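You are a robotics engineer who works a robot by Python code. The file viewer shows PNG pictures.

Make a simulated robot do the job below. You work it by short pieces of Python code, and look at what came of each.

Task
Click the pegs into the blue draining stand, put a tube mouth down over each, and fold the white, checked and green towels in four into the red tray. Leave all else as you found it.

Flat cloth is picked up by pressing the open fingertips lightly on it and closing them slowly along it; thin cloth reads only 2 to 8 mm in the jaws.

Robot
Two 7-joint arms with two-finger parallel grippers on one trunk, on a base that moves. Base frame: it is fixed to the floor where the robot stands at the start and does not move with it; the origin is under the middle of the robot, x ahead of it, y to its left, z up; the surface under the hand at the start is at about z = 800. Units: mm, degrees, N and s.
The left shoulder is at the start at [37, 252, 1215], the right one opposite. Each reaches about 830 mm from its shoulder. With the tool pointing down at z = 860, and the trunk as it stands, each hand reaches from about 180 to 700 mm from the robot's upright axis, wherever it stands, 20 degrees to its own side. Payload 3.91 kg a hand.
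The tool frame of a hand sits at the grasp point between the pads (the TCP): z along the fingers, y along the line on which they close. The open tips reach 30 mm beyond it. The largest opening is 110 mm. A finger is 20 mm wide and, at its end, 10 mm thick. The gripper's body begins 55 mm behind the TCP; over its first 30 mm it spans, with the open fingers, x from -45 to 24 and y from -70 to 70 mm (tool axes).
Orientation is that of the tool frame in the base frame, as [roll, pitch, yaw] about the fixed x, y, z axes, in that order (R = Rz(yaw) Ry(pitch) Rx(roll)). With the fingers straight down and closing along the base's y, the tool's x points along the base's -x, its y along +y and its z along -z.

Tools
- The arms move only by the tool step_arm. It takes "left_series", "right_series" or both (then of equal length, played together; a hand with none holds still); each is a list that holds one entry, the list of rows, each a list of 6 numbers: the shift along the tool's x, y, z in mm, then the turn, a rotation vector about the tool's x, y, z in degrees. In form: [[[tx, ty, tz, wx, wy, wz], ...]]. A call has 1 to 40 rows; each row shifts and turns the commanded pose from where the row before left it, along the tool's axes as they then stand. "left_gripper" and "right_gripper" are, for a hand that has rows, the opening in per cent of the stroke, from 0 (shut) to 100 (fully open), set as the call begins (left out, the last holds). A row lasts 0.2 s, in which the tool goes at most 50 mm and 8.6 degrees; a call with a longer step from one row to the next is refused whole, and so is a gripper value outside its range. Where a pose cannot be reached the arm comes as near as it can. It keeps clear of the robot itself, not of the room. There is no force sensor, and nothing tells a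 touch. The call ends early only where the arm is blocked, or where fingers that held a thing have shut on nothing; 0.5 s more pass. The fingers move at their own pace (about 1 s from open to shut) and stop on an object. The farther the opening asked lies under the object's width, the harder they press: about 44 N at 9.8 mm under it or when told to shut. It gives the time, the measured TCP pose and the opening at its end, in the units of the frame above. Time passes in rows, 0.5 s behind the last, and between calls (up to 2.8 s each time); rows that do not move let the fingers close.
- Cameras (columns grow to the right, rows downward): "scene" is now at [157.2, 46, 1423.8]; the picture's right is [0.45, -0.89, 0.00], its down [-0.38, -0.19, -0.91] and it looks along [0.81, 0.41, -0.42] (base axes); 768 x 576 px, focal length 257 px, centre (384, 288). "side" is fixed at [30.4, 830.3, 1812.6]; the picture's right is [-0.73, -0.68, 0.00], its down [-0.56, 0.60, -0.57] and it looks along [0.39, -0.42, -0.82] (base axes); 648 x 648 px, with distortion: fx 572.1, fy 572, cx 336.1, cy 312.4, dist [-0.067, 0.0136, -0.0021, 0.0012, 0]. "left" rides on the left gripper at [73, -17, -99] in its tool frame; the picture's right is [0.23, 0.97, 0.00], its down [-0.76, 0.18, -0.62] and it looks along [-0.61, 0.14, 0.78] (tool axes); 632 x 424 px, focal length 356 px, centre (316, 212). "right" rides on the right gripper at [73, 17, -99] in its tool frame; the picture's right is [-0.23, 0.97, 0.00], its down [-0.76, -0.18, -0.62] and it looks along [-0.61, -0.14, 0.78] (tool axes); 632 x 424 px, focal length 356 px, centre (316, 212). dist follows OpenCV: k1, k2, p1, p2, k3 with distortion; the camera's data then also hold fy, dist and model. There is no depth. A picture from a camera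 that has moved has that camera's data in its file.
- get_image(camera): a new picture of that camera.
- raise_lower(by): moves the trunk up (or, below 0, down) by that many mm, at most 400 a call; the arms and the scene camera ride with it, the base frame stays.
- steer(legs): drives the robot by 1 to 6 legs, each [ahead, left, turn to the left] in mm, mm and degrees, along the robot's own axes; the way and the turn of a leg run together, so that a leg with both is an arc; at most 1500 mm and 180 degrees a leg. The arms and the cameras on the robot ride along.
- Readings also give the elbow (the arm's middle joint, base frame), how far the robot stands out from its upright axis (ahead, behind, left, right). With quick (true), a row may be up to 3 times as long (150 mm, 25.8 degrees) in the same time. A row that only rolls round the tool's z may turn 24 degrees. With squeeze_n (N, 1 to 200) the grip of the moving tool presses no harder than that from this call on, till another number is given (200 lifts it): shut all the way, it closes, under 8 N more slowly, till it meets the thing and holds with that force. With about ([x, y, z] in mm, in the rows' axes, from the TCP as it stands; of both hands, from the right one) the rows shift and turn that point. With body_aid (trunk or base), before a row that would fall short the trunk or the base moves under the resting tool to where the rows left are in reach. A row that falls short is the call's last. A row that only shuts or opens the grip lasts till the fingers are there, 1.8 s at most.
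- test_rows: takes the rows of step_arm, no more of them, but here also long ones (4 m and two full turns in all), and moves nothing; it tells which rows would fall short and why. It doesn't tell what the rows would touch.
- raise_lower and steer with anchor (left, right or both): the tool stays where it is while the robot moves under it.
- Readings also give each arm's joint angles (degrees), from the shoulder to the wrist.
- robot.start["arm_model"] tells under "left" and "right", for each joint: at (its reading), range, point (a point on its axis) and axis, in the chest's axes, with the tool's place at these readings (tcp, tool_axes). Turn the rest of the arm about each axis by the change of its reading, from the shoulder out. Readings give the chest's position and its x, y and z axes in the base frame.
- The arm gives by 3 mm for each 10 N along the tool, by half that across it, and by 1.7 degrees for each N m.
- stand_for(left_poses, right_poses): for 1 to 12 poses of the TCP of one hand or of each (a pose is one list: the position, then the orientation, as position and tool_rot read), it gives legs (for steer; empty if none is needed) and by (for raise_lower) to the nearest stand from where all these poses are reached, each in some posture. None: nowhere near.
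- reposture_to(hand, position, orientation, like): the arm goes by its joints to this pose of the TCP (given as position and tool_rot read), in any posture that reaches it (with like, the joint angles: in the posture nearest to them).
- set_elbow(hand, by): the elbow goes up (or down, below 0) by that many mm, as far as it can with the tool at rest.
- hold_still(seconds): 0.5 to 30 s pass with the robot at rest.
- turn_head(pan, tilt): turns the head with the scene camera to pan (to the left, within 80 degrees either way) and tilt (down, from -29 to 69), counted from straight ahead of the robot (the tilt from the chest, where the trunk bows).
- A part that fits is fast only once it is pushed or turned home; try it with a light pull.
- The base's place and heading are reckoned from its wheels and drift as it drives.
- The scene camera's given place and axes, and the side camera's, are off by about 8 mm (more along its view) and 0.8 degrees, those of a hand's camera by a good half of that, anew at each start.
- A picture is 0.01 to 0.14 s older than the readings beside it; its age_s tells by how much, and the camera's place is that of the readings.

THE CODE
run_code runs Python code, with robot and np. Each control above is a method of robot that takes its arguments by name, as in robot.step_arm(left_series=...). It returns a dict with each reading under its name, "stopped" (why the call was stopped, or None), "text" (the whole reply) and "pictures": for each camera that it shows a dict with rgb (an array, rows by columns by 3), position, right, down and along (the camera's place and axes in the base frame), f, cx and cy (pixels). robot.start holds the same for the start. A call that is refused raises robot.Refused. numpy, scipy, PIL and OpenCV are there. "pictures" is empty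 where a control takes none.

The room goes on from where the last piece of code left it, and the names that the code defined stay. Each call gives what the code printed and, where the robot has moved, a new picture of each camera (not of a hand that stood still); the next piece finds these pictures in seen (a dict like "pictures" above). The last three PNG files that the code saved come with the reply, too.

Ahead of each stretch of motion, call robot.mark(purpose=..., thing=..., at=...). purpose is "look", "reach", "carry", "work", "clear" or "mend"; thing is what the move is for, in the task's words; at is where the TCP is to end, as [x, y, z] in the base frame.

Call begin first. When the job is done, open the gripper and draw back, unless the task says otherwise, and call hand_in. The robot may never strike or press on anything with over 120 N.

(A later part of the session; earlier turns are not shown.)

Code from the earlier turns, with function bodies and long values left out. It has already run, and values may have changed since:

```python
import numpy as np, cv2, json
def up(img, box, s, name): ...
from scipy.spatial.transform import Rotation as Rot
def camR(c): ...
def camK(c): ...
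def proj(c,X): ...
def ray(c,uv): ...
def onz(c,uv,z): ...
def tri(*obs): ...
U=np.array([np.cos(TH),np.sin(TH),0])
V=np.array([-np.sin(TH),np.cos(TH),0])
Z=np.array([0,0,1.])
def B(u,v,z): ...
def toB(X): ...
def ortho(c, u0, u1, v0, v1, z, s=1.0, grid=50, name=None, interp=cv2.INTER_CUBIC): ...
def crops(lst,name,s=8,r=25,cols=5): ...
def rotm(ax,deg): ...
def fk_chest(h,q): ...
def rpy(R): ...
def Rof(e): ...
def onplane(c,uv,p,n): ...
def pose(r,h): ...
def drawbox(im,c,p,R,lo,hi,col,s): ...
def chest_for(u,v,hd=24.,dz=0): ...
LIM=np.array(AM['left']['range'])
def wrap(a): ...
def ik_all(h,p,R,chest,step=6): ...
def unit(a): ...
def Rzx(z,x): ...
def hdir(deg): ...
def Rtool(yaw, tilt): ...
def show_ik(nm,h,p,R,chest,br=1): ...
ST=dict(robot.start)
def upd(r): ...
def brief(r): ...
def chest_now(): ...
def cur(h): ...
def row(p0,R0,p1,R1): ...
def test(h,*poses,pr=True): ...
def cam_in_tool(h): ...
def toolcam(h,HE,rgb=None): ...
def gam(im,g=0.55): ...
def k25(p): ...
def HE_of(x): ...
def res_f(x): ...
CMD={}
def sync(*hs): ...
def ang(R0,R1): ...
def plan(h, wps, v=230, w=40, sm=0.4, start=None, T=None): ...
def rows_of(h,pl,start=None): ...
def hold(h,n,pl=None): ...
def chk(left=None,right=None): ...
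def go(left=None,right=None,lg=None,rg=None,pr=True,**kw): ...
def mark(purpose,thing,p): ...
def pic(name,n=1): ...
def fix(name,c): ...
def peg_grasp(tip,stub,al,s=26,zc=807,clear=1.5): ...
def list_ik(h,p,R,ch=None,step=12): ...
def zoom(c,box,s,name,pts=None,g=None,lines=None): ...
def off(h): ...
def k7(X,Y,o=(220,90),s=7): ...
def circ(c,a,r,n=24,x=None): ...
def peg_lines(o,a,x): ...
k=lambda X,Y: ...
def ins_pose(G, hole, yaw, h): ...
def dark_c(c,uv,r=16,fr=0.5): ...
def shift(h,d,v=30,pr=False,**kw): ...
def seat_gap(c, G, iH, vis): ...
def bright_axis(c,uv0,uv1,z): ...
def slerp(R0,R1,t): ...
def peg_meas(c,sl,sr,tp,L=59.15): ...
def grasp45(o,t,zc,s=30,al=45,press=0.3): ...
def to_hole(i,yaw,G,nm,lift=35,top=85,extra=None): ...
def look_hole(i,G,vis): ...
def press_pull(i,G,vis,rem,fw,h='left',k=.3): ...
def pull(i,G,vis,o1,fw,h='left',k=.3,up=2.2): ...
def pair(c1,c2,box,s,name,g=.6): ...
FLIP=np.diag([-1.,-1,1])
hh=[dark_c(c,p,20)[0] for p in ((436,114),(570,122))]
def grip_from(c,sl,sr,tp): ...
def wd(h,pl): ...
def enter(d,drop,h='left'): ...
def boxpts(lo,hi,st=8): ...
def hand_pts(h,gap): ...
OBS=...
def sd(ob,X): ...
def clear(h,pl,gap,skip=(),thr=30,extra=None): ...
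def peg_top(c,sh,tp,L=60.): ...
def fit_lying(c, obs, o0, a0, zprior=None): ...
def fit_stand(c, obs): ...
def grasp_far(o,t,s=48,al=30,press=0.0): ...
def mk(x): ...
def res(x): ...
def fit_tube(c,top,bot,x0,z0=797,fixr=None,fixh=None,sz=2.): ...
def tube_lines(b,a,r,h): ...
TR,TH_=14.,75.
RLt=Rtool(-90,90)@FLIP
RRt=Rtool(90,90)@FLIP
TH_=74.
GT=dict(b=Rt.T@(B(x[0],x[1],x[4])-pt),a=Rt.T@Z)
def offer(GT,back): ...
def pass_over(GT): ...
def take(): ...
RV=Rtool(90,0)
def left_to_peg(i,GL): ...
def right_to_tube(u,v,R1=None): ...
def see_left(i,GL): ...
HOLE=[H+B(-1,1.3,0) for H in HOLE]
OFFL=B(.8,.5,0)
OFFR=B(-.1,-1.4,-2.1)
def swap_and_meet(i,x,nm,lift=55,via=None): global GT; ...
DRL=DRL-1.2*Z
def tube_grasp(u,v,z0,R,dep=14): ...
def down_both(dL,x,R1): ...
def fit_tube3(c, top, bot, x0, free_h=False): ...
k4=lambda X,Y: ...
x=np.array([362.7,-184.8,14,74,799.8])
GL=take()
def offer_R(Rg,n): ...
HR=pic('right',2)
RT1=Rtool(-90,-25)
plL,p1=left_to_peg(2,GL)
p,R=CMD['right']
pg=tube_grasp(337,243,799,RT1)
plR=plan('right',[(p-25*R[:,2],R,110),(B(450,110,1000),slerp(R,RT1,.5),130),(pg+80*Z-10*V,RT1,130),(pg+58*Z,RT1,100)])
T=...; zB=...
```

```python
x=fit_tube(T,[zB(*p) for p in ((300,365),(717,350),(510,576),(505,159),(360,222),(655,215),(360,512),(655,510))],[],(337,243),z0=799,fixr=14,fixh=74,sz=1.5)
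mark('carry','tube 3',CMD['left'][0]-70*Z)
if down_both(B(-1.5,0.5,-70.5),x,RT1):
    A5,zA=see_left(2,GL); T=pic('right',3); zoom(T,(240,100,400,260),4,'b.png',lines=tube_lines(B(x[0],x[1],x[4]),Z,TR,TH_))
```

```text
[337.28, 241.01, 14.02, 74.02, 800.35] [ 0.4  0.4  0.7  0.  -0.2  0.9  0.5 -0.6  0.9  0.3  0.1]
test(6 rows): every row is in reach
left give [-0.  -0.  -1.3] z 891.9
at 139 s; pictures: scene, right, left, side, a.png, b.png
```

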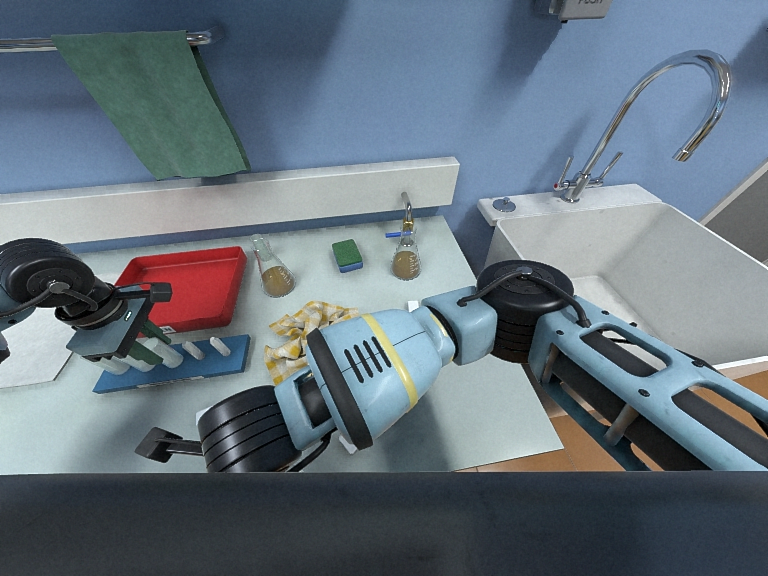

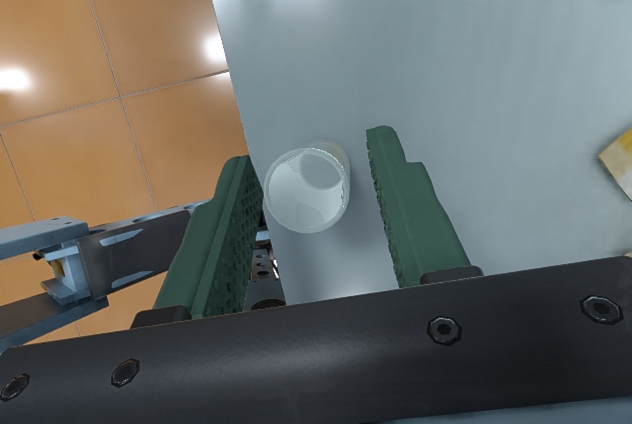

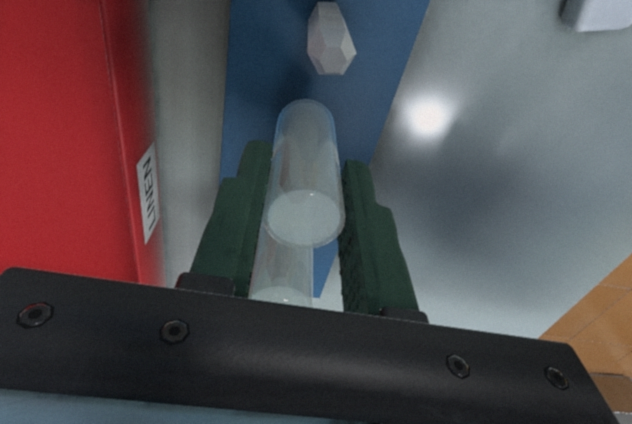

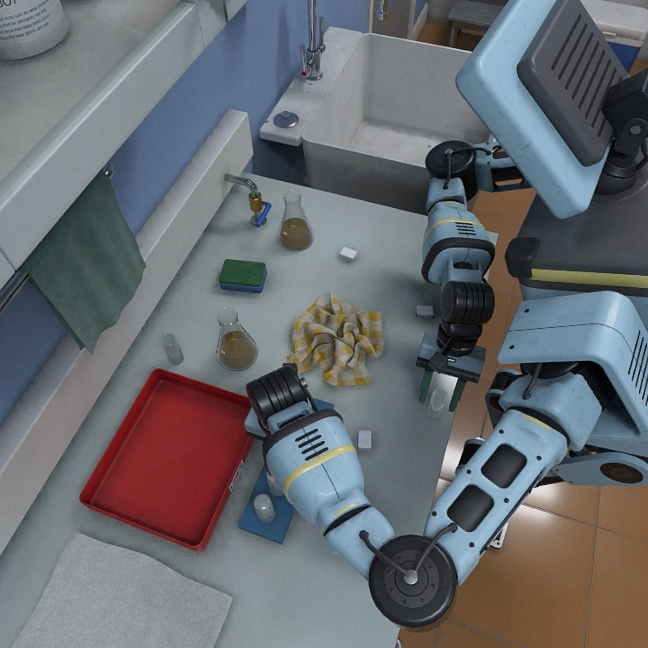

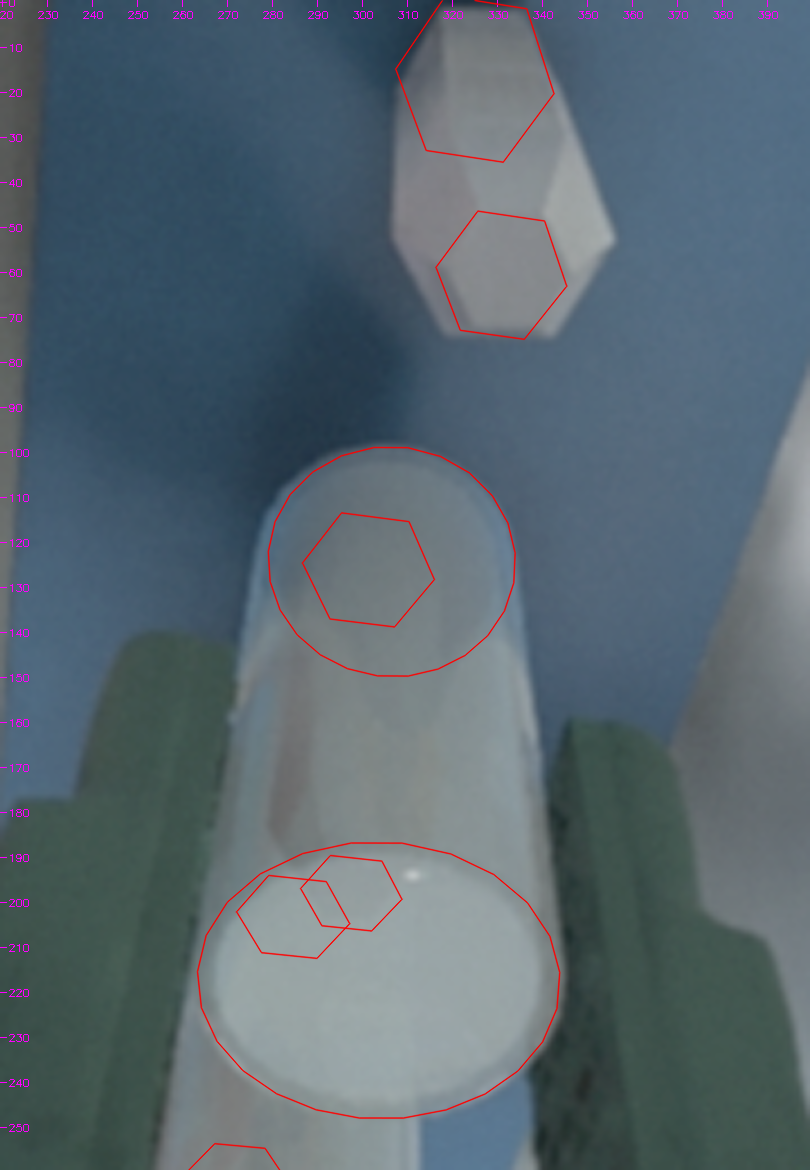

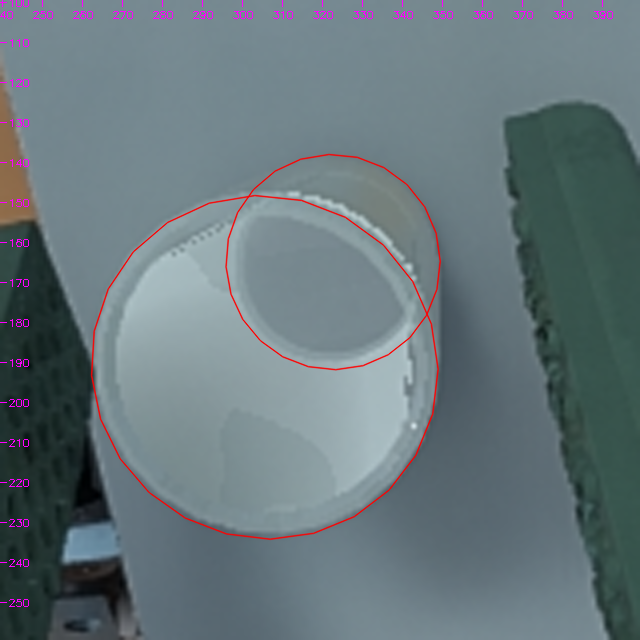

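```python
OBS.pop('T1'); pLt=B(540,180,1065)
def swap_and_meet(i,x,nm,lift=55,via=None):
    global GT
    OBS['peg%d'%i]=('cyl',*toB(HOLE[i])[:2],[(800,15),(896,15)])
    mark('reach',nm,cur('right')[0])
    go(left=hold('left',1),right=hold('right',1),lg=48,rg=0,squeeze_n=15,pr=False); g=ST['right_finger_gap']; print('gaps',ST['left_finger_gap'],g)
    if not 25<g<30: return False
    pt,Rt=cur('right'); GT=dict(b=Rt.T@(B(x[0],x[1],x[4])-pt),a=Rt.T@Z); GT['b'][1]=0; print(GT['b'])
    z=RLt[:,2]; R1=Rot.align_vectors([z],[RRt@GT['a']])[0].as_matrix()@RRt
    p1=pLt+OFFL+.5*z-DRL-R1@GT['b']-OFFR
    p,R=CMD['right']
    plR=plan('right',[(p+lift*Z,R,140),(via,slerp(R,R1,.45)),(p1-60*V,R1),(p1-36*V,R1,60),(p1,R1,90)])
    p,R=CMD['left']; mid=p*.55+pLt*.45; mid[2]=1030
    plL=plan('left',[(p+48*Z,R,150),(mid,slerp(R,RLt,.5)),(pLt,RLt)],T=len(plR)-4)
    ld=np.vstack([circ(GT['b']+s*GT['a'],GT['a'],14,12) for s in (0,25,50,74)])
    clear('left',plL,48,thr=15); clear('right',plR,28,thr=22,extra=ld)
    print('hands',hh(plL,plR,48,28,ld))
    mark('carry',nm,p1)
    if not chk(left=plL,right=plR): return False
    r=go(left=plL,right=plR)
    c=pic('left',3); pt,Rt=cur('right'); zoom(c,(220,80,400,270),4,'a.png',lines=tube_lines(pt+Rt@GT['b']+DRL,Rt@GT['a'],TR,TH_))
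    return r['stopped'] is None
from scipy.spatial import cKDTree
def hh(plL,plR,gl,gr,ldR=None,ldL=None):
    n=max(len(plL),len(plR)); plL=plL+[plL[-1]]*(n-len(plL)); plR=plR+[plR[-1]]*(n-len(plR))
    A=np.vstack(list(hand_pts('left',gl).values())+([ldL] if ldL is not None else [])); Bq=np.vstack(list(hand_pts('right',gr).values())+([ldR] if ldR is not None else []))
    return [int(cKDTree(A@a[1].T+a[0]).query(Bq@b[1].T+b[0]+DRL)[0].min()) for a,b in zip(plL,plR)]
x=np.array([337.2,241.0,14,74,799.5])
swap_and_meet(2,x,'tube 4',via=B(450,90,1010))
```

```text
gaps 47.7 28.5
[-25.6   0.   69.6]
clear left {('peg2', 'fing'): (5, 0)}
clear right {('bench', 'load'): (8, 0)}
hands [171, 171, 173, 177, 179, 192, 179, 166, 147, 122, 97, 75, 58, 43, 29, 17, 9, 9, 9, 9]
test(20 rows): every row is in reach
t=144.6 stopped=None
 left: uvz=[ 541.2  180.8 1064.6] gap=47.7 q=[60, 71, -42, 121, -21, 39, -85] elb=[ 329.  594. 1058.]
 right: uvz=[ 541.   108.  1052.8] gap=28.5 q=[59, 7, -45, 93, -46, 46, -84] elb=[ 308. -247.  887.]
   left meas-cmd [ 1.2  0.8 -0.4] ang 0.28
   right meas-cmd [ 0.1 -0.6 -1.6] ang 0.50
at 145 s; pictures: scene, right, left, side, a.png
```

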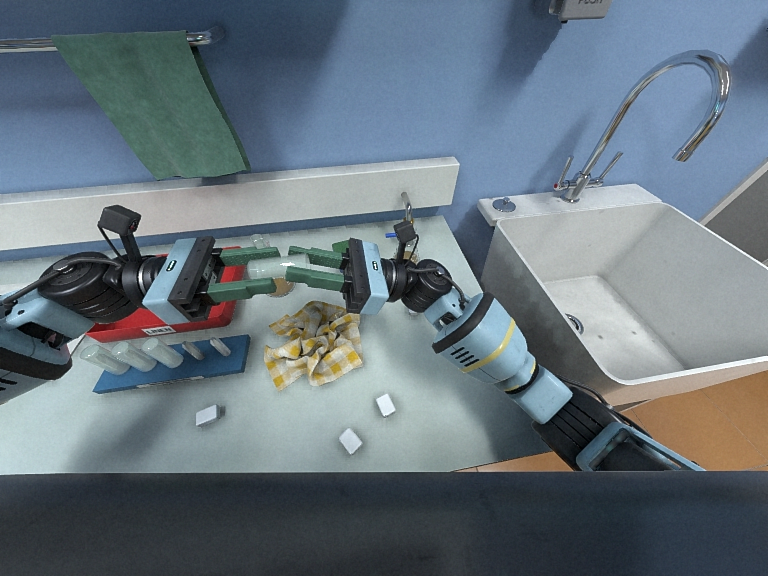

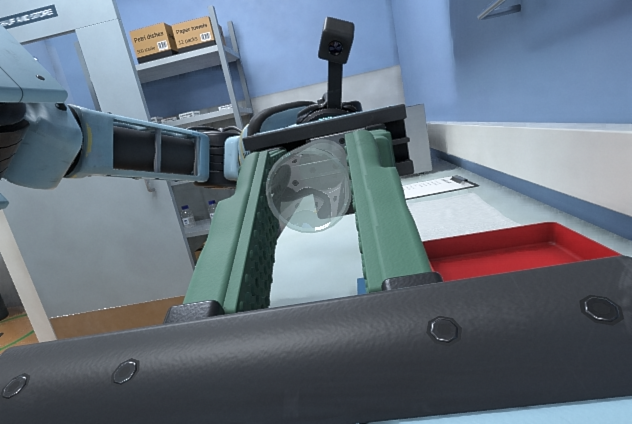

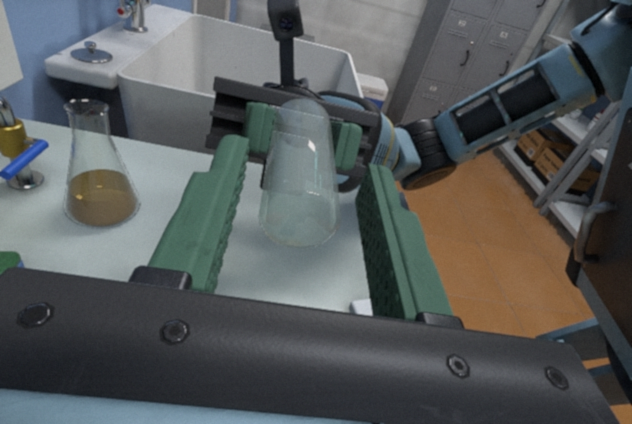

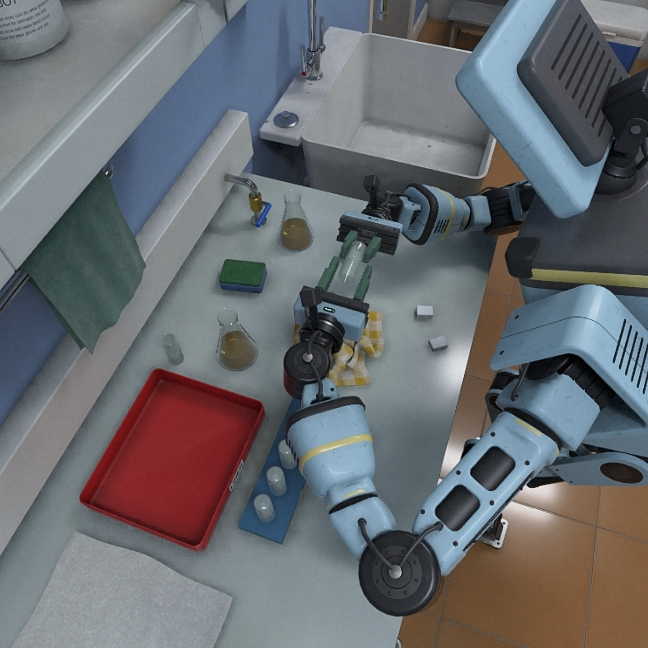

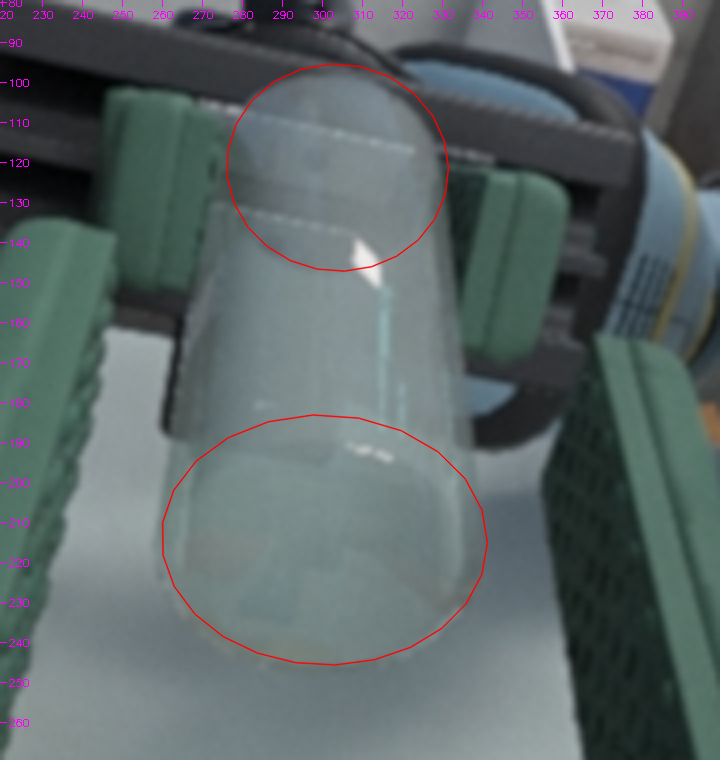

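```python
GL=take(); GL['b']=GL['b']+[-0.3,0,-.5]
def left_to_peg(i,GL):
    R1=Rot.align_vectors([-Z],[RV@GL['a']])[0].as_matrix()@RV
    p1=HOLE[i]+(60+9+TH_)*Z-R1@GL['b']-B(3.3,.7,0); p,R=CMD['left']
    mid=p*.35+p1*.65; mid[2]=1020
    pl=plan('left',[(p+42*V,R,150),(mid,slerp(R,R1,.7)),(p1+14*Z,R1),(p1,R1,80)])
    clear('left',pl,28,extra=np.vstack([circ(GL['b']+s*GL['a'],GL['a'],14,12) for s in (0,25,50,74)]),thr=22); return pl,p1
plL,p1=left_to_peg(1,GL)
print(hh(plL,[CMD['right']],28,48,ldL=np.vstack([circ(GL['b']+s*GL['a'],GL['a'],14,12) for s in (0,25,50,74)])))
mark('carry','tube 4',p1-69*Z)
if chk(left=plL):
    go(left=plL)
    A4,zA=see_left(1,GL)
```

```text
left gap 28.8 offs [ 1.5  0.8 -0.4] [-1.1 -0.7 -1.9]
[ 0.5  0.  -0. ] [0.006, 0.001, 1.0]
clear left {('peg1', 'load'): (10, 15), ('peg2', 'load'): (22, 15)}
[8, 9, 18, 31, 47, 66, 86, 107, 128, 148, 140, 135, 135, 139, 141, 141]
test(16 rows): every row is in reach
t=150.5 stopped=None
 left: uvz=[563.  381.9 962.3] gap=28.5 q=[84, 74, -54, 118, -95, 99, -40] elb=[ 348.  596. 1107.]
 right: uvz=[ 539.9  107.9 1052.5] gap=47.4 q=[59, 7, -45, 94, -46, 45, -84] elb=[ 305. -246.  886.]
   left meas-cmd [ 1.8  0.5 -0.9] ang 0.34
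at 151 s; pictures: scene, right, left, side, a.png
```

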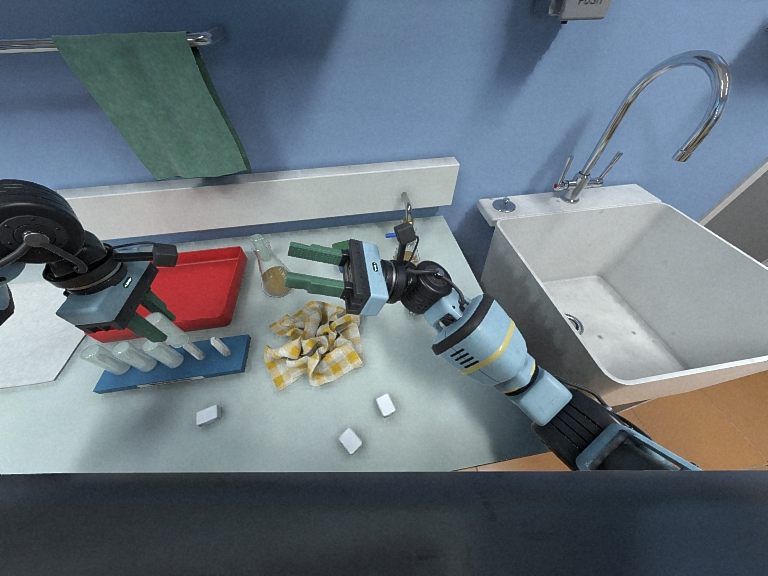

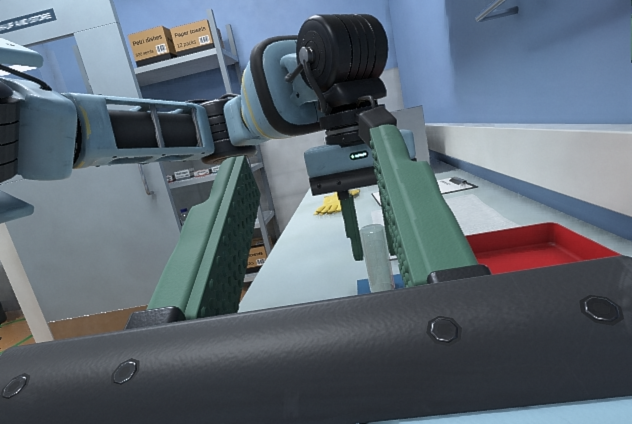

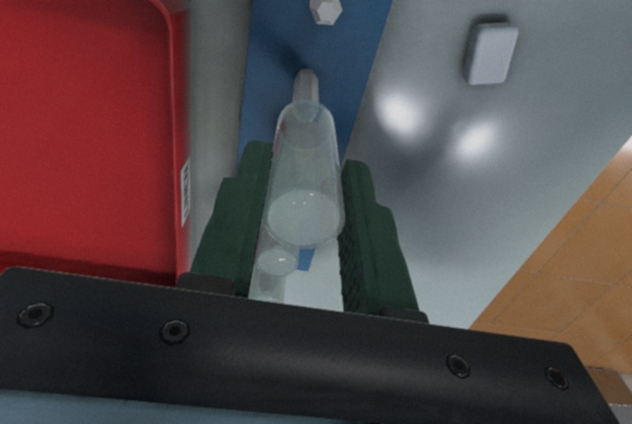

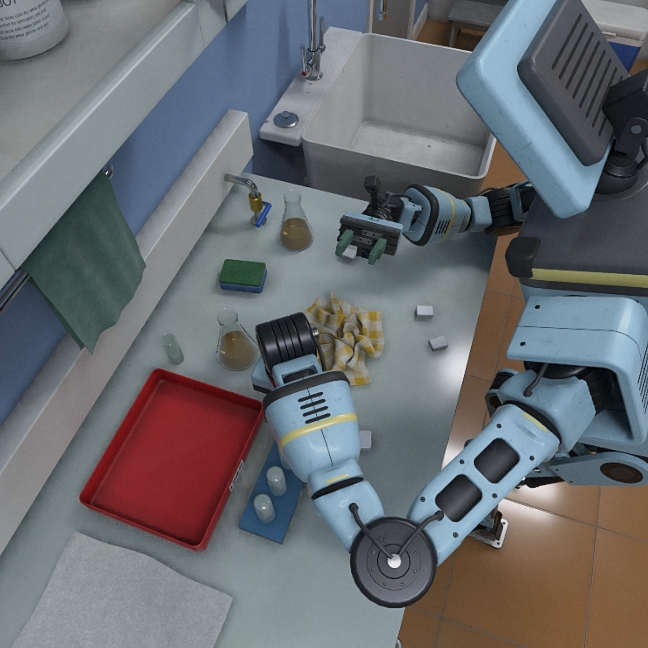

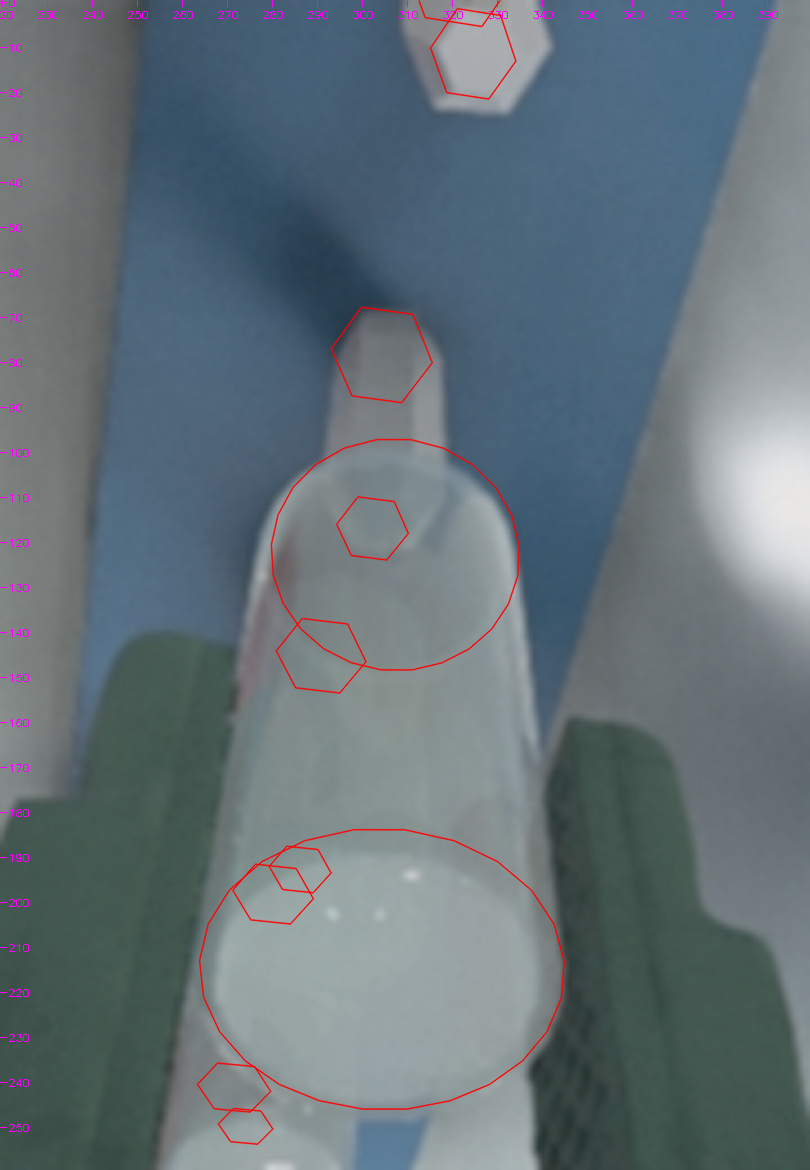

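```python
import inspect
print(cur('left')); print(CMD); print(OBS)
```

```text
(array([359. , 577.9, 962.3]), array([[ 0.4, -0.9, -0. ],
       [-0.9, -0.4,  0. ],
       [-0. ,  0. , -1. ]]))
{'left': (array([357.6, 576.7, 963.2]), array([[ 0.4, -0.9, -0. ],
       [-0.9, -0.4,  0. ],
       [-0. , -0. , -1. ]])), 'right': (array([ 449.9,  319.2, 1054.4]), array([[ 0.2,  0.9, -0.4],
       [-0.4,  0.4,  0.8],
       [ 0.9,  0. ,  0.4]]))}
{'flask1': ('cyl', 755, 241, [(800, 40), (830, 40), (905, 18), (950, 18)]), 'flask2': ('cyl', 756, -90, [(800, 40), (830, 40), (905, 18), (950, 18)]), 'T5': ('cyl', 872, 296, [(800, 14), (876, 14)]), 'tap': ('box', (845, -140, 800), (940, -70, 935)), 'sponge': ('box', (775, 15, 800), (880, 100, 832)), 'tray': ('box', (648, 338, 800), (890, 628, 842)), 'trunk': ('box', (932, -280, 865), (990, 2000, 1012)), 'wall': ('box', (983, -900, 0), (1100, 2500, 2500)), 'stand': ('box', (527, 294, 800), (608, 567, 820)), 'cab': ('box', (630, -180, 1505), (990, 2000, 2300)), 'rail': ('box', (888, 225, 1238), (985, 900, 1262)), 'green': ('box', (875, 245, 1035), (915, 440, 1262)), 'e1': ('cyl', 452, 341, [(800, 24), (818, 24)]), 'e2': ('cyl', 370, 85, [(800, 24), (818, 24)]), 'e3': ('cyl', 418, 14, [(800, 24), (818, 24)]), 'e4': ('cyl', 622, -88, [(800, 24), (818, 24)]), 'peg0': ('cyl', 568, 331, [(800, 8), (880, 8)]), 'peg1': ('cyl', 568, 381, [(800, 8), (880, 8)]), 'peg2': ('cyl', np.float64(564.3653928199483), np.float64(431.9294056507415), [(800, 15), (896, 15)]), 'peg3': ('cyl', np.float64(564.209483096447), np.float64(481.9291625717318), [(800, 15), (896, 15)]), 'peg4': ('cyl', np.float64(564.0535733729457), np.float64(531.9289194927221), [(800, 15), (896, 15)]), 'sink': ('box', (360, -900, 500), (900, -378, 868))}
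at 151 s; pictures: none, as the robot has not moved
```

```python
print(GL,GT,toB(pLt),RLt,RRt,OFFL,OFFR,DRL,[toB(h) for h in HOLE])
```

```text
{'b': array([ 0.2,  0. , -0.5]), 'a': array([0., 0., 1.])} {'b': array([-25.6,   0. ,  69.6]), 'a': array([ 0.4, -0. , -0.9])} [ 540.  180. 1065.] [[ 0.  -0.9  0.4]
 [-0.  -0.4 -0.9]
 [ 1.   0.  -0. ]] [[-0.   0.9 -0.4]
 [ 0.   0.4  0.9]
 [ 1.   0.  -0. ]] [0.5 0.8 0. ] [ 0.5 -1.3 -2.1] [ 0.9 -0.8  6.7] [array([564.7, 331.9, 820.7]), array([564.5, 381.9, 820.7]), array([564.4, 431.9, 820.7]), array([564.2, 481.9, 820.7]), array([564.1, 531.9, 820.7])]
at 151 s; pictures: none, as the robot has not moved
```

```python
p,R=CMD['left']; d=B(0,-0.5,-70.3)
pl=plan('left',[(p+d*[1,1,0]-8*Z,R,60),(p+d+10*Z,R,110),(p+d,R,35)],sm=.3)
mark('carry','tube',p+d)
if chk(left=pl):
    o0=off('left'); go(left=pl,pr=False); print('give',toB(off('left')-o0),toB(cur('left')[0]),ST['left_finger_gap'])
c,_=see_left(1,GL)
```

```text
test(6 rows): every row is in reach
give [-0.3  0.2 -0.1] [562.7 381.6 891.9] 28.5
at 152 s; pictures: scene, left, side, a.png
```

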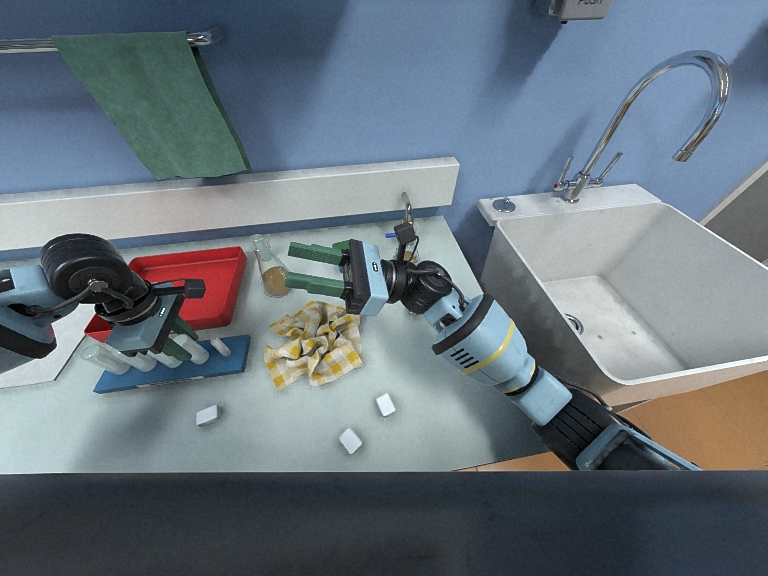

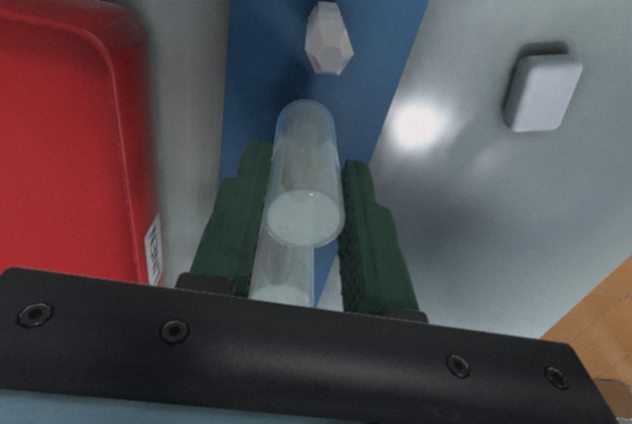

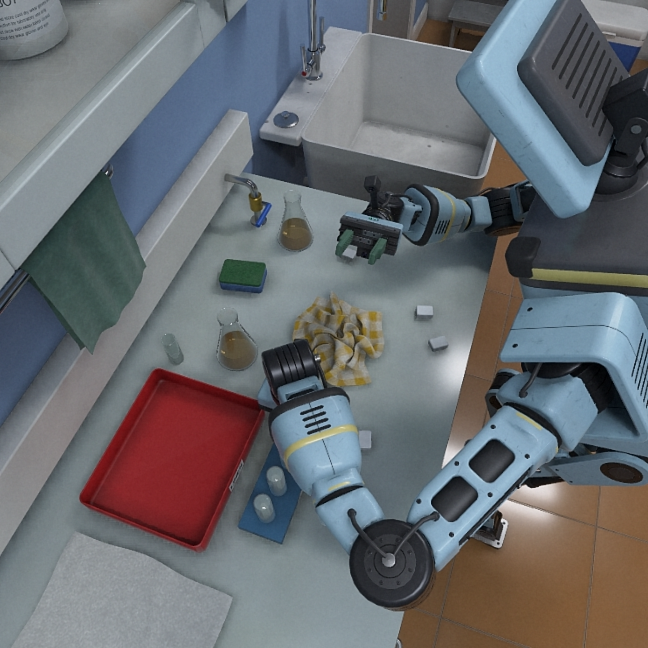

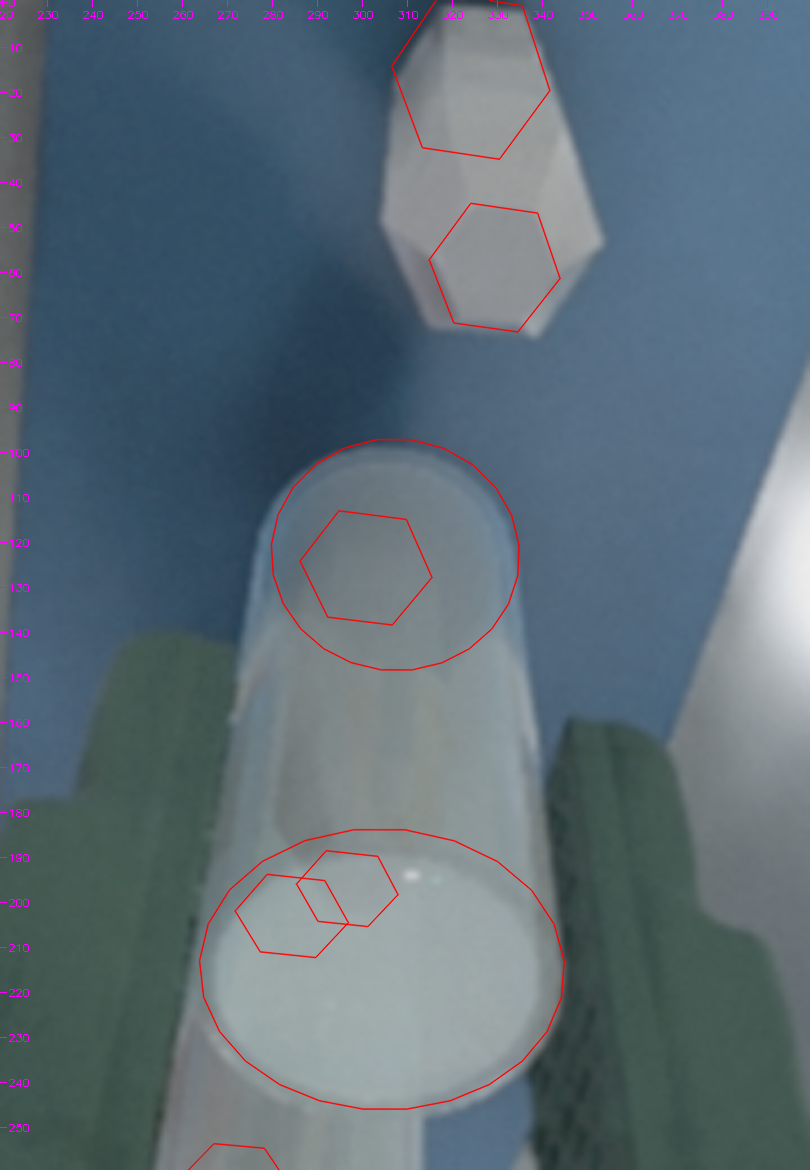

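```python
OBS['peg1']=('cyl',*toB(HOLE[1])[:2],[(800,15),(896,15)]); OBS['peg0']=('cyl',*toB(HOLE[0])[:2],[(800,8),(880,8)])
Rg=Rtool(-35,45); pg=tube_grasp(872,296,802.5,Rg,dep=11); pre=pg-62*Rg[:,2]
p,R=CMD['left']
mid=p*.5+pre*.5; mid[2]=985
plA=plan('left',[(p+50*Z,R,150),(mid,slerp(R,Rg,.55)),(pre,Rg)],w=42)
clear('left',plA,48,thr=25); print(wd('left',plA)); print('hh',hh(plA,hold('right',1),48,48))
chk(left=plA)
plB=plan('left',[(pg,Rg,80)],start=plA[-1]); clear('left',plB,48,thr=40); print(wd('left',plB)); chk(left=plA+plB)
ch=chest_now()
list_ik('left',pg,Rg)
print('offer'); 
pr_,Rr_=cur('right'); print(toB(pr_),toB(Rr_[:,0]),toB(Rr_[:,1]),toB(Rr_[:,2]))
aR=np.array([-np.sin(np.radians(35)),0,np.cos(np.radians(35))]); bR=np.array([0,0,15.])-14*aR
aL=Rg.T@Z; bL=Rg.T@(B(872,296,802.5)-pg)
Ro=Rtool(-90,55)@FLIP; print(toB(Ro@aL),toB(Rr_@aR))
po=pr_+Rr_@bR+DRL-Ro@bL; print(toB(po)); list_ik('left',po,Ro)
print('place'); Rp=Rtool(70,35)@FLIP; pp=HOLE[0]+TH_*Z-Rp@bR-DRL; print(toB(pp),toB(Rp@aR)); list_ik('right',pp,Rp)
```

```text
clear left {('peg1', 'fing'): (6, 0)}
[383. 381. 380. 382. 385. 388. 392. 396. 400. 406. 412. 421. 433. 447. 463. 481. 501. 522. 539. 545.]
hh [143, 140, 137, 130, 123, 119, 118, 119, 123, 129, 137, 148, 162, 178, 190, 203, 218, 234, 245, 248]
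test(20 rows): left hand would fall short: row 19, 20 (row 19: joint 7 at its end (1 is at the shoulder); short by 14.0 mm and 5.0 degrees; another posture of the arm reaches the last pose; with body_aid the robot looks for a place from which the rows are in reach)
clear left {('T5', 'fing'): (10, 5), ('tray', 'fing'): (17, 4), ('flask1', 'body'): (34, 5), ('trunk', 'fing'): (26, 5), ('tray', 'cam'): (24, 5)}
[548. 555. 565. 575. 582. 585.]
test(26 rows): left hand would fall short: row 19, 20, 22, 23, 24, 25 (row 19: joint 7 at its end (1 is at the shoulder); short by 14.0 mm and 5.0 degrees; another posture of the arm reaches the last pose; with body_aid the robot looks for a place from which the rows are in reach)
  43 [71, 20, -2, 60, 41, -68, -35] [450. 376. 954.]
  25 [71, 20, -2, 60, -139, 68, 145] [450. 376. 954.]
  48 [72, 25, -13, 60, 50, -64, -31] [449. 402. 964.]
  23 [72, 25, -13, 60, -130, 64, 149] [449. 402. 964.]
  54 [74, 31, -25, 60, 58, -59, -27] [450. 425. 979.]
  19 [74, 31, -25, 60, -122, 59, 153] [450. 425. 979.]
  58 [77, 36, -37, 60, 66, -53, -23] [452. 445. 998.]
  15 [77, 36, -37, 60, -114, 53, 157] [452. 445. 998.]
  58 [82, 40, -51, 60, 75, -48, -20] [ 456.  460. 1021.]
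  12 [82, 40, -51, 60, -105, 48, 160] [ 456.  460. 1021.]
  58 [89, 43, -66, 60, 84, -42, -19] [ 461.  471. 1046.]
  11 [89, 43, -66, 60, -96, 42, 161] [ 461.  471. 1046.]
  58 [96, 44, -82, 60, 94, -35, -19] [ 467.  475. 1073.]
  11 [96, 44, -82, 60, -86, 35, 161] [ 467.  475. 1073.]
  49 [104, 44, -98, 60, 106, -29, -21] [ 474.  474. 1100.]
  13 [104, 44, -98, 60, -74, 29, 159] [ 474.  474. 1100.]
  34 [112, 43, -113, 60, 121, -24, -26] [ 481.  468. 1126.]
  18 [112, 43, -113, 60, -59, 24, 154] [ 481.  468. 1126.]
  19 [119, 40, -128, 60, 142, -19, -38] [ 489.  456. 1150.]
  19 [119, 40, -128, 60, -38, 19, 142] [ 489.  456. 1150.]
  5 [-61, 140, 52, 60, 142, -19, -38] [ 489.  456. 1150.]
  5 [-61, 140, 52, 60, -38, 19, 142] [ 489.  456. 1150.]
  5 [124, 36, -142, 60, -10, 16, 124] [ 496.  439. 1170.]
  6 [124, -1, 141, 60, -71, -50, -105] [ 521.  263. 1177.]
  6 [124, -1, 141, 60, 109, 50, 75] [ 521.  263. 1177.]
  16 [120, -6, 131, 60, -63, -56, -102] [ 519.  243. 1158.]
  16 [120, -6, 131, 60, 117, 56, 78] [ 519.  243. 1158.]
  14 [115, -9, 119, 60, -55, -61, -98] [ 515.  227. 1135.]
  14 [115, -9, 119, 60, 125, 61, 82] [ 515.  227. 1135.]
  12 [109, -11, 108, 60, -46, -66, -94] [ 510.  217. 1110.]
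  12 [109, -11, 108, 60, 134, 66, 86] [ 510.  217. 1110.]
  11 [104, -12, 96, 60, -38, -70, -89] [ 504.  212. 1083.]
  11 [104, -12, 96, 60, 142, 70, 91] [ 504.  212. 1083.]
  11 [98, -12, 84, 60, -29, -73, -83] [ 497.  213. 1056.]
  11 [98, -12, 84, 60, 151, 73, 97] [ 497.  213. 1056.]
  12 [92, -11, 73, 60, -21, -76, -77] [ 490.  220. 1030.]
  5 [92, -11, 73, 60, 159, 76, 103] [ 490.  220. 1030.]
  14 [87, -9, 61, 60, -12, -78, -71] [ 482.  232. 1006.]
  17 [82, -6, 50, 60, -3, -78, -65] [475. 249. 986.]
  21 [78, -2, 39, 60, 6, -78, -59] [468. 270. 969.]
  26 [75, 3, 29, 60, 15, -77, -52] [462. 294. 957.]
  31 [72, 8, 18, 60, 24, -75, -46] [456. 321. 950.]
  8 [72, 8, 18, 60, -156, 75, 134] [456. 321. 950.]
  37 [71, 14, 8, 60, 33, -72, -41] [453. 348. 949.]
  17 [71, 14, 8, 60, -147, 72, 139] [453. 348. 949.]
offer
[ 539.9  107.9 1052.6] [ 0.  -0.4  0.9] [ 1.  0. -0.] [-0.   0.9  0.4]
[-0.   1.  -0.2] [-0.   1.  -0.2]
[ 540.4  181.  1065.7]
  8 [58, 24, 2, 124, 90, -107, 157] [397. 413. 913.]
  8 [58, 24, 2, 124, -90, 107, -23] [397. 413. 913.]
  16 [58, 35, -4, 124, 94, -96, 156] [391. 463. 937.]
  19 [58, 35, -4, 124, -86, 96, -24] [391. 463. 937.]
  17 [60, 45, -12, 124, 99, -85, 155] [385. 507. 971.]
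  20 [60, 45, -12, 124, -81, 85, -25] [385. 507. 971.]
  19 [64, 55, -22, 124, 105, -74, 153] [ 379.  544. 1013.]
  20 [64, 55, -22, 124, -75, 74, -27] [ 379.  544. 1013.]
  20 [74, 64, -36, 124, 111, -64, 149] [ 373.  570. 1062.]
  20 [74, 64, -36, 124, -69, 64, -31] [ 373.  570. 1062.]
  20 [94, 71, -61, 124, 118, -54, 144] [ 368.  586. 1116.]
  20 [94, 71, -61, 124, -62, 54, -36] [ 368.  586. 1116.]
  20 [126, 73, -97, 124, 129, -45, 136] [ 364.  590. 1171.]
  20 [126, 73, -97, 124, -51, 45, -44] [ 364.  590. 1171.]
  12 [-54, 107, 83, 124, 129, -45, 136] [ 364.  590. 1171.]
  12 [-54, 107, 83, 124, -51, 45, -44] [ 364.  590. 1171.]
  16 [154, 68, -130, 124, 143, -37, 124] [ 361.  582. 1227.]
  16 [154, 68, -130, 124, -37, 37, -56] [ 361.  582. 1227.]
  20 [-26, 112, 50, 124, 143, -37, 124] [ 361.  582. 1227.]
  20 [-26, 112, 50, 124, -37, 37, -56] [ 361.  582. 1227.]
  20 [-11, 120, 30, 124, -18, 32, -73] [ 360.  564. 1280.]
  18 [-4, 129, 17, 124, 5, 30, -95] [ 359.  534. 1328.]
  8 [-1, 139, 9, 124, -153, -33, 65] [ 360.  496. 1368.]
  8 [-1, 139, 9, 124, 27, 33, -115] [ 360.  496. 1368.]
place
[561.2 325.  886.3] [ 0.  0. -1.]
at 152 s; pictures: scene, side
```

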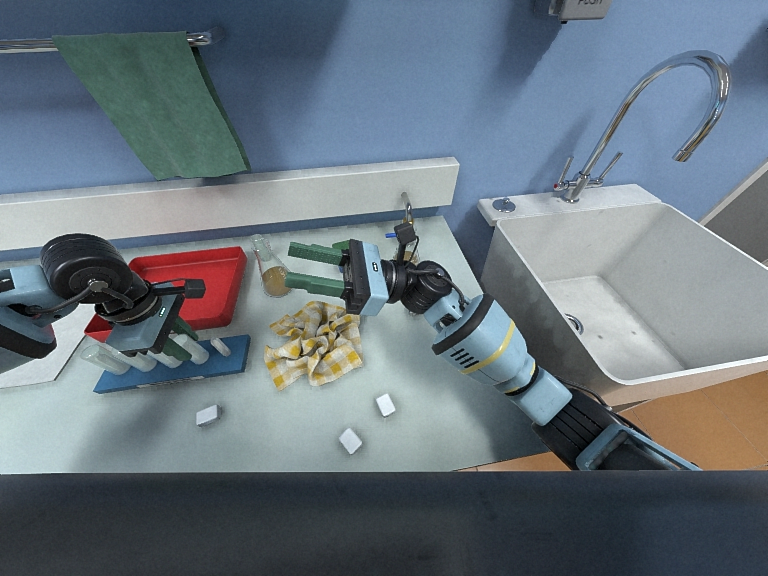

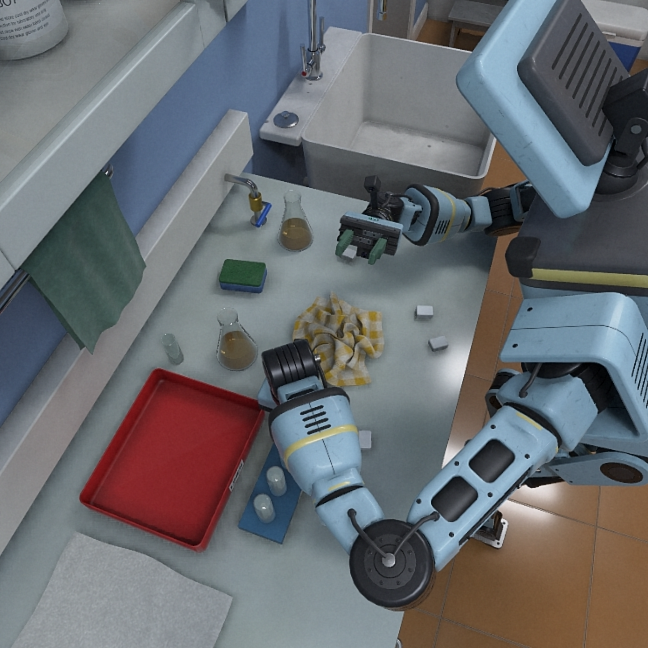

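```python
print(LIM.tolist())
p,R=CMD['left']
for yaw,tl in [(-35,45),(-35,50),(-40,50),(-30,50)]:
    Rg=Rtool(yaw,tl)@FLIP; pg=tube_grasp(872,296,802.5,Rg,dep=11); pre=pg-62*Rg[:,2]
    mid=p*.5+pre*.5; mid[2]=975
    plA=plan('left',[(p+50*Z,R,150),(mid,slerp(R,Rg,.55)),(pre,Rg)],w=42)
    plB=plan('left',[(pg,Rg,80)],start=plA[-1]); print(yaw,tl); clear('left',plA+plB,48,thr=45); chk(left=plA+plB)
Rg=Rtool(-35,50)@FLIP; pg=tube_grasp(872,296,802.5,Rg,dep=11)
aL=Rg.T@Z; bL=Rg.T@(B(872,296,802.5)-pg); print(aL,bL)
Ro=Rtool(-90,115)@FLIP; print(toB(Ro@aL),toB(Rr_[:,2]))
po=pr_+DRL-Ro@bL; print(toB(po)); list_ik('left',po,Ro)
c=pic('side',4); zoom(c,(140,310,210,380),10,'a.png',lines=tube_lines(B(872,296-8,800),Z,TR,TH_))
```

```text
[[-66.0, 170.0], [-23.0, 147.0], [-147.0, 147.0], [2.0, 144.0], [-164.0, 164.0], [-115.0, 115.0], [-172.0, 172.0]]
-35 45
clear left {('peg0', 'fing'): (36, 0), ('peg1', 'fing'): (6, 0), ('peg2', 'fing'): (30, 0), ('flask1', 'fing'): (39, 10), ('green', 'cam'): (4, 17), ('T5', 'fing'): (10, 18), ('flask1', 'body'): (34, 18), ('tray', 'fing'): (17, 17), ('trunk', 'fing'): (26, 18), ('tray', 'body'): (41, 18), ('trunk', 'cam'): (39, 18)}
test(19 rows): every row is in reach
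-35 50
clear left {('peg0', 'fing'): (36, 0), ('peg1', 'fing'): (6, 0), ('peg2', 'fing'): (30, 0), ('flask1', 'fing'): (41, 10), ('T5', 'fing'): (10, 18), ('green', 'cam'): (14, 15), ('flask1', 'body'): (32, 18), ('tray', 'fing'): (18, 18), ('trunk', 'fing'): (26, 18), ('tray', 'body'): (34, 18)}
test(19 rows): every row is in reach
-40 50
clear left {('peg0', 'fing'): (36, 0), ('peg1', 'fing'): (6, 0), ('peg2', 'fing'): (30, 0), ('T5', 'fing'): (10, 17), ('green', 'cam'): (11, 17), ('tray', 'fing'): (19, 16), ('trunk', 'fing'): (24, 17), ('flask1', 'body'): (39, 17), ('tray', 'body'): (34, 17)}
test(18 rows): every row is in reach
-30 50
clear left {('peg0', 'fing'): (36, 0), ('peg1', 'fing'): (6, 0), ('peg2', 'fing'): (30, 0), ('flask1', 'fing'): (36, 10), ('T5', 'fing'): (10, 18), ('flask1', 'body'): (26, 18), ('green', 'cam'): (17, 16), ('tray', 'fing'): (16, 17), ('trunk', 'fing'): (28, 18), ('tray', 'body'): (34, 18)}
test(19 rows): every row is in reach
[ 0.8 -0.  -0.6] [-48.3   0.   55.5]
[-0.   0.9  0.4] [-0.   0.9  0.4]
[ 540.4  177.5 1079.5]
  27 [34, 12, 10, 117, 121, -71, 123] [279. 368. 836.]
  27 [34, 12, 10, 117, -59, 71, -57] [279. 368. 836.]
  27 [33, 22, 3, 117, 129, -62, 117] [279. 419. 851.]
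  27 [33, 22, 3, 117, -51, 62, -63] [279. 419. 851.]
  25 [33, 32, -4, 117, 139, -55, 108] [284. 467. 875.]
  27 [33, 32, -4, 117, -41, 55, -72] [284. 467. 875.]
  12 [34, 42, -11, 117, 152, -49, 97] [292. 509. 908.]
  27 [34, 42, -11, 117, -28, 49, -83] [292. 509. 908.]
  27 [38, 51, -21, 117, -13, 45, -97] [305. 543. 947.]
  27 [47, 60, -35, 117, 3, 44, -112] [322. 567. 992.]
  3 [62, 67, -56, 117, -161, -46, 53] [ 341.  582. 1040.]
  27 [62, 67, -56, 117, 19, 46, -127] [ 341.  582. 1040.]
  17 [88, 70, -87, 117, -147, -51, 41] [ 362.  585. 1090.]
  27 [88, 70, -87, 117, 33, 51, -139] [ 362.  585. 1090.]
  27 [115, 68, -119, 117, -135, -57, 31] [ 384.  577. 1138.]
  23 [115, 68, -119, 117, 45, 57, -149] [ 384.  577. 1138.]
  5 [133, 62, -142, 117, -126, -66, 23] [ 407.  558. 1183.]
  5 [133, 62, -142, 117, 54, 66, -157] [ 407.  558. 1183.]
  19 [-47, 118, 38, 117, -126, -66, 23] [ 407.  558. 1183.]
  15 [-47, 118, 38, 117, 54, 66, -157] [ 407.  558. 1183.]
  20 [-38, 127, 23, 117, -118, -75, 17] [ 428.  529. 1223.]
  9 [-38, 127, 23, 117, 62, 75, -163] [ 428.  529. 1223.]
  11 [-33, 136, 13, 117, -111, -84, 12] [ 447.  492. 1257.]
  4 [-33, 136, 13, 117, 69, 84, -168] [ 447.  492. 1257.]
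  8 [44, -15, 31, 117, 102, -101, 135] [306. 212. 853.]
  8 [44, -15, 31, 117, -78, 101, -45] [306. 212. 853.]
  16 [39, -7, 23, 117, 108, -90, 132] [293. 262. 837.]
  16 [39, -7, 23, 117, -72, 90, -48] [293. 262. 837.]
  26 [36, 3, 16, 117, 114, -80, 128] [284. 314. 832.]
  26 [36, 3, 16, 117, -66, 80, -52] [284. 314. 832.]
at 152 s; pictures: scene, side, a.png
```

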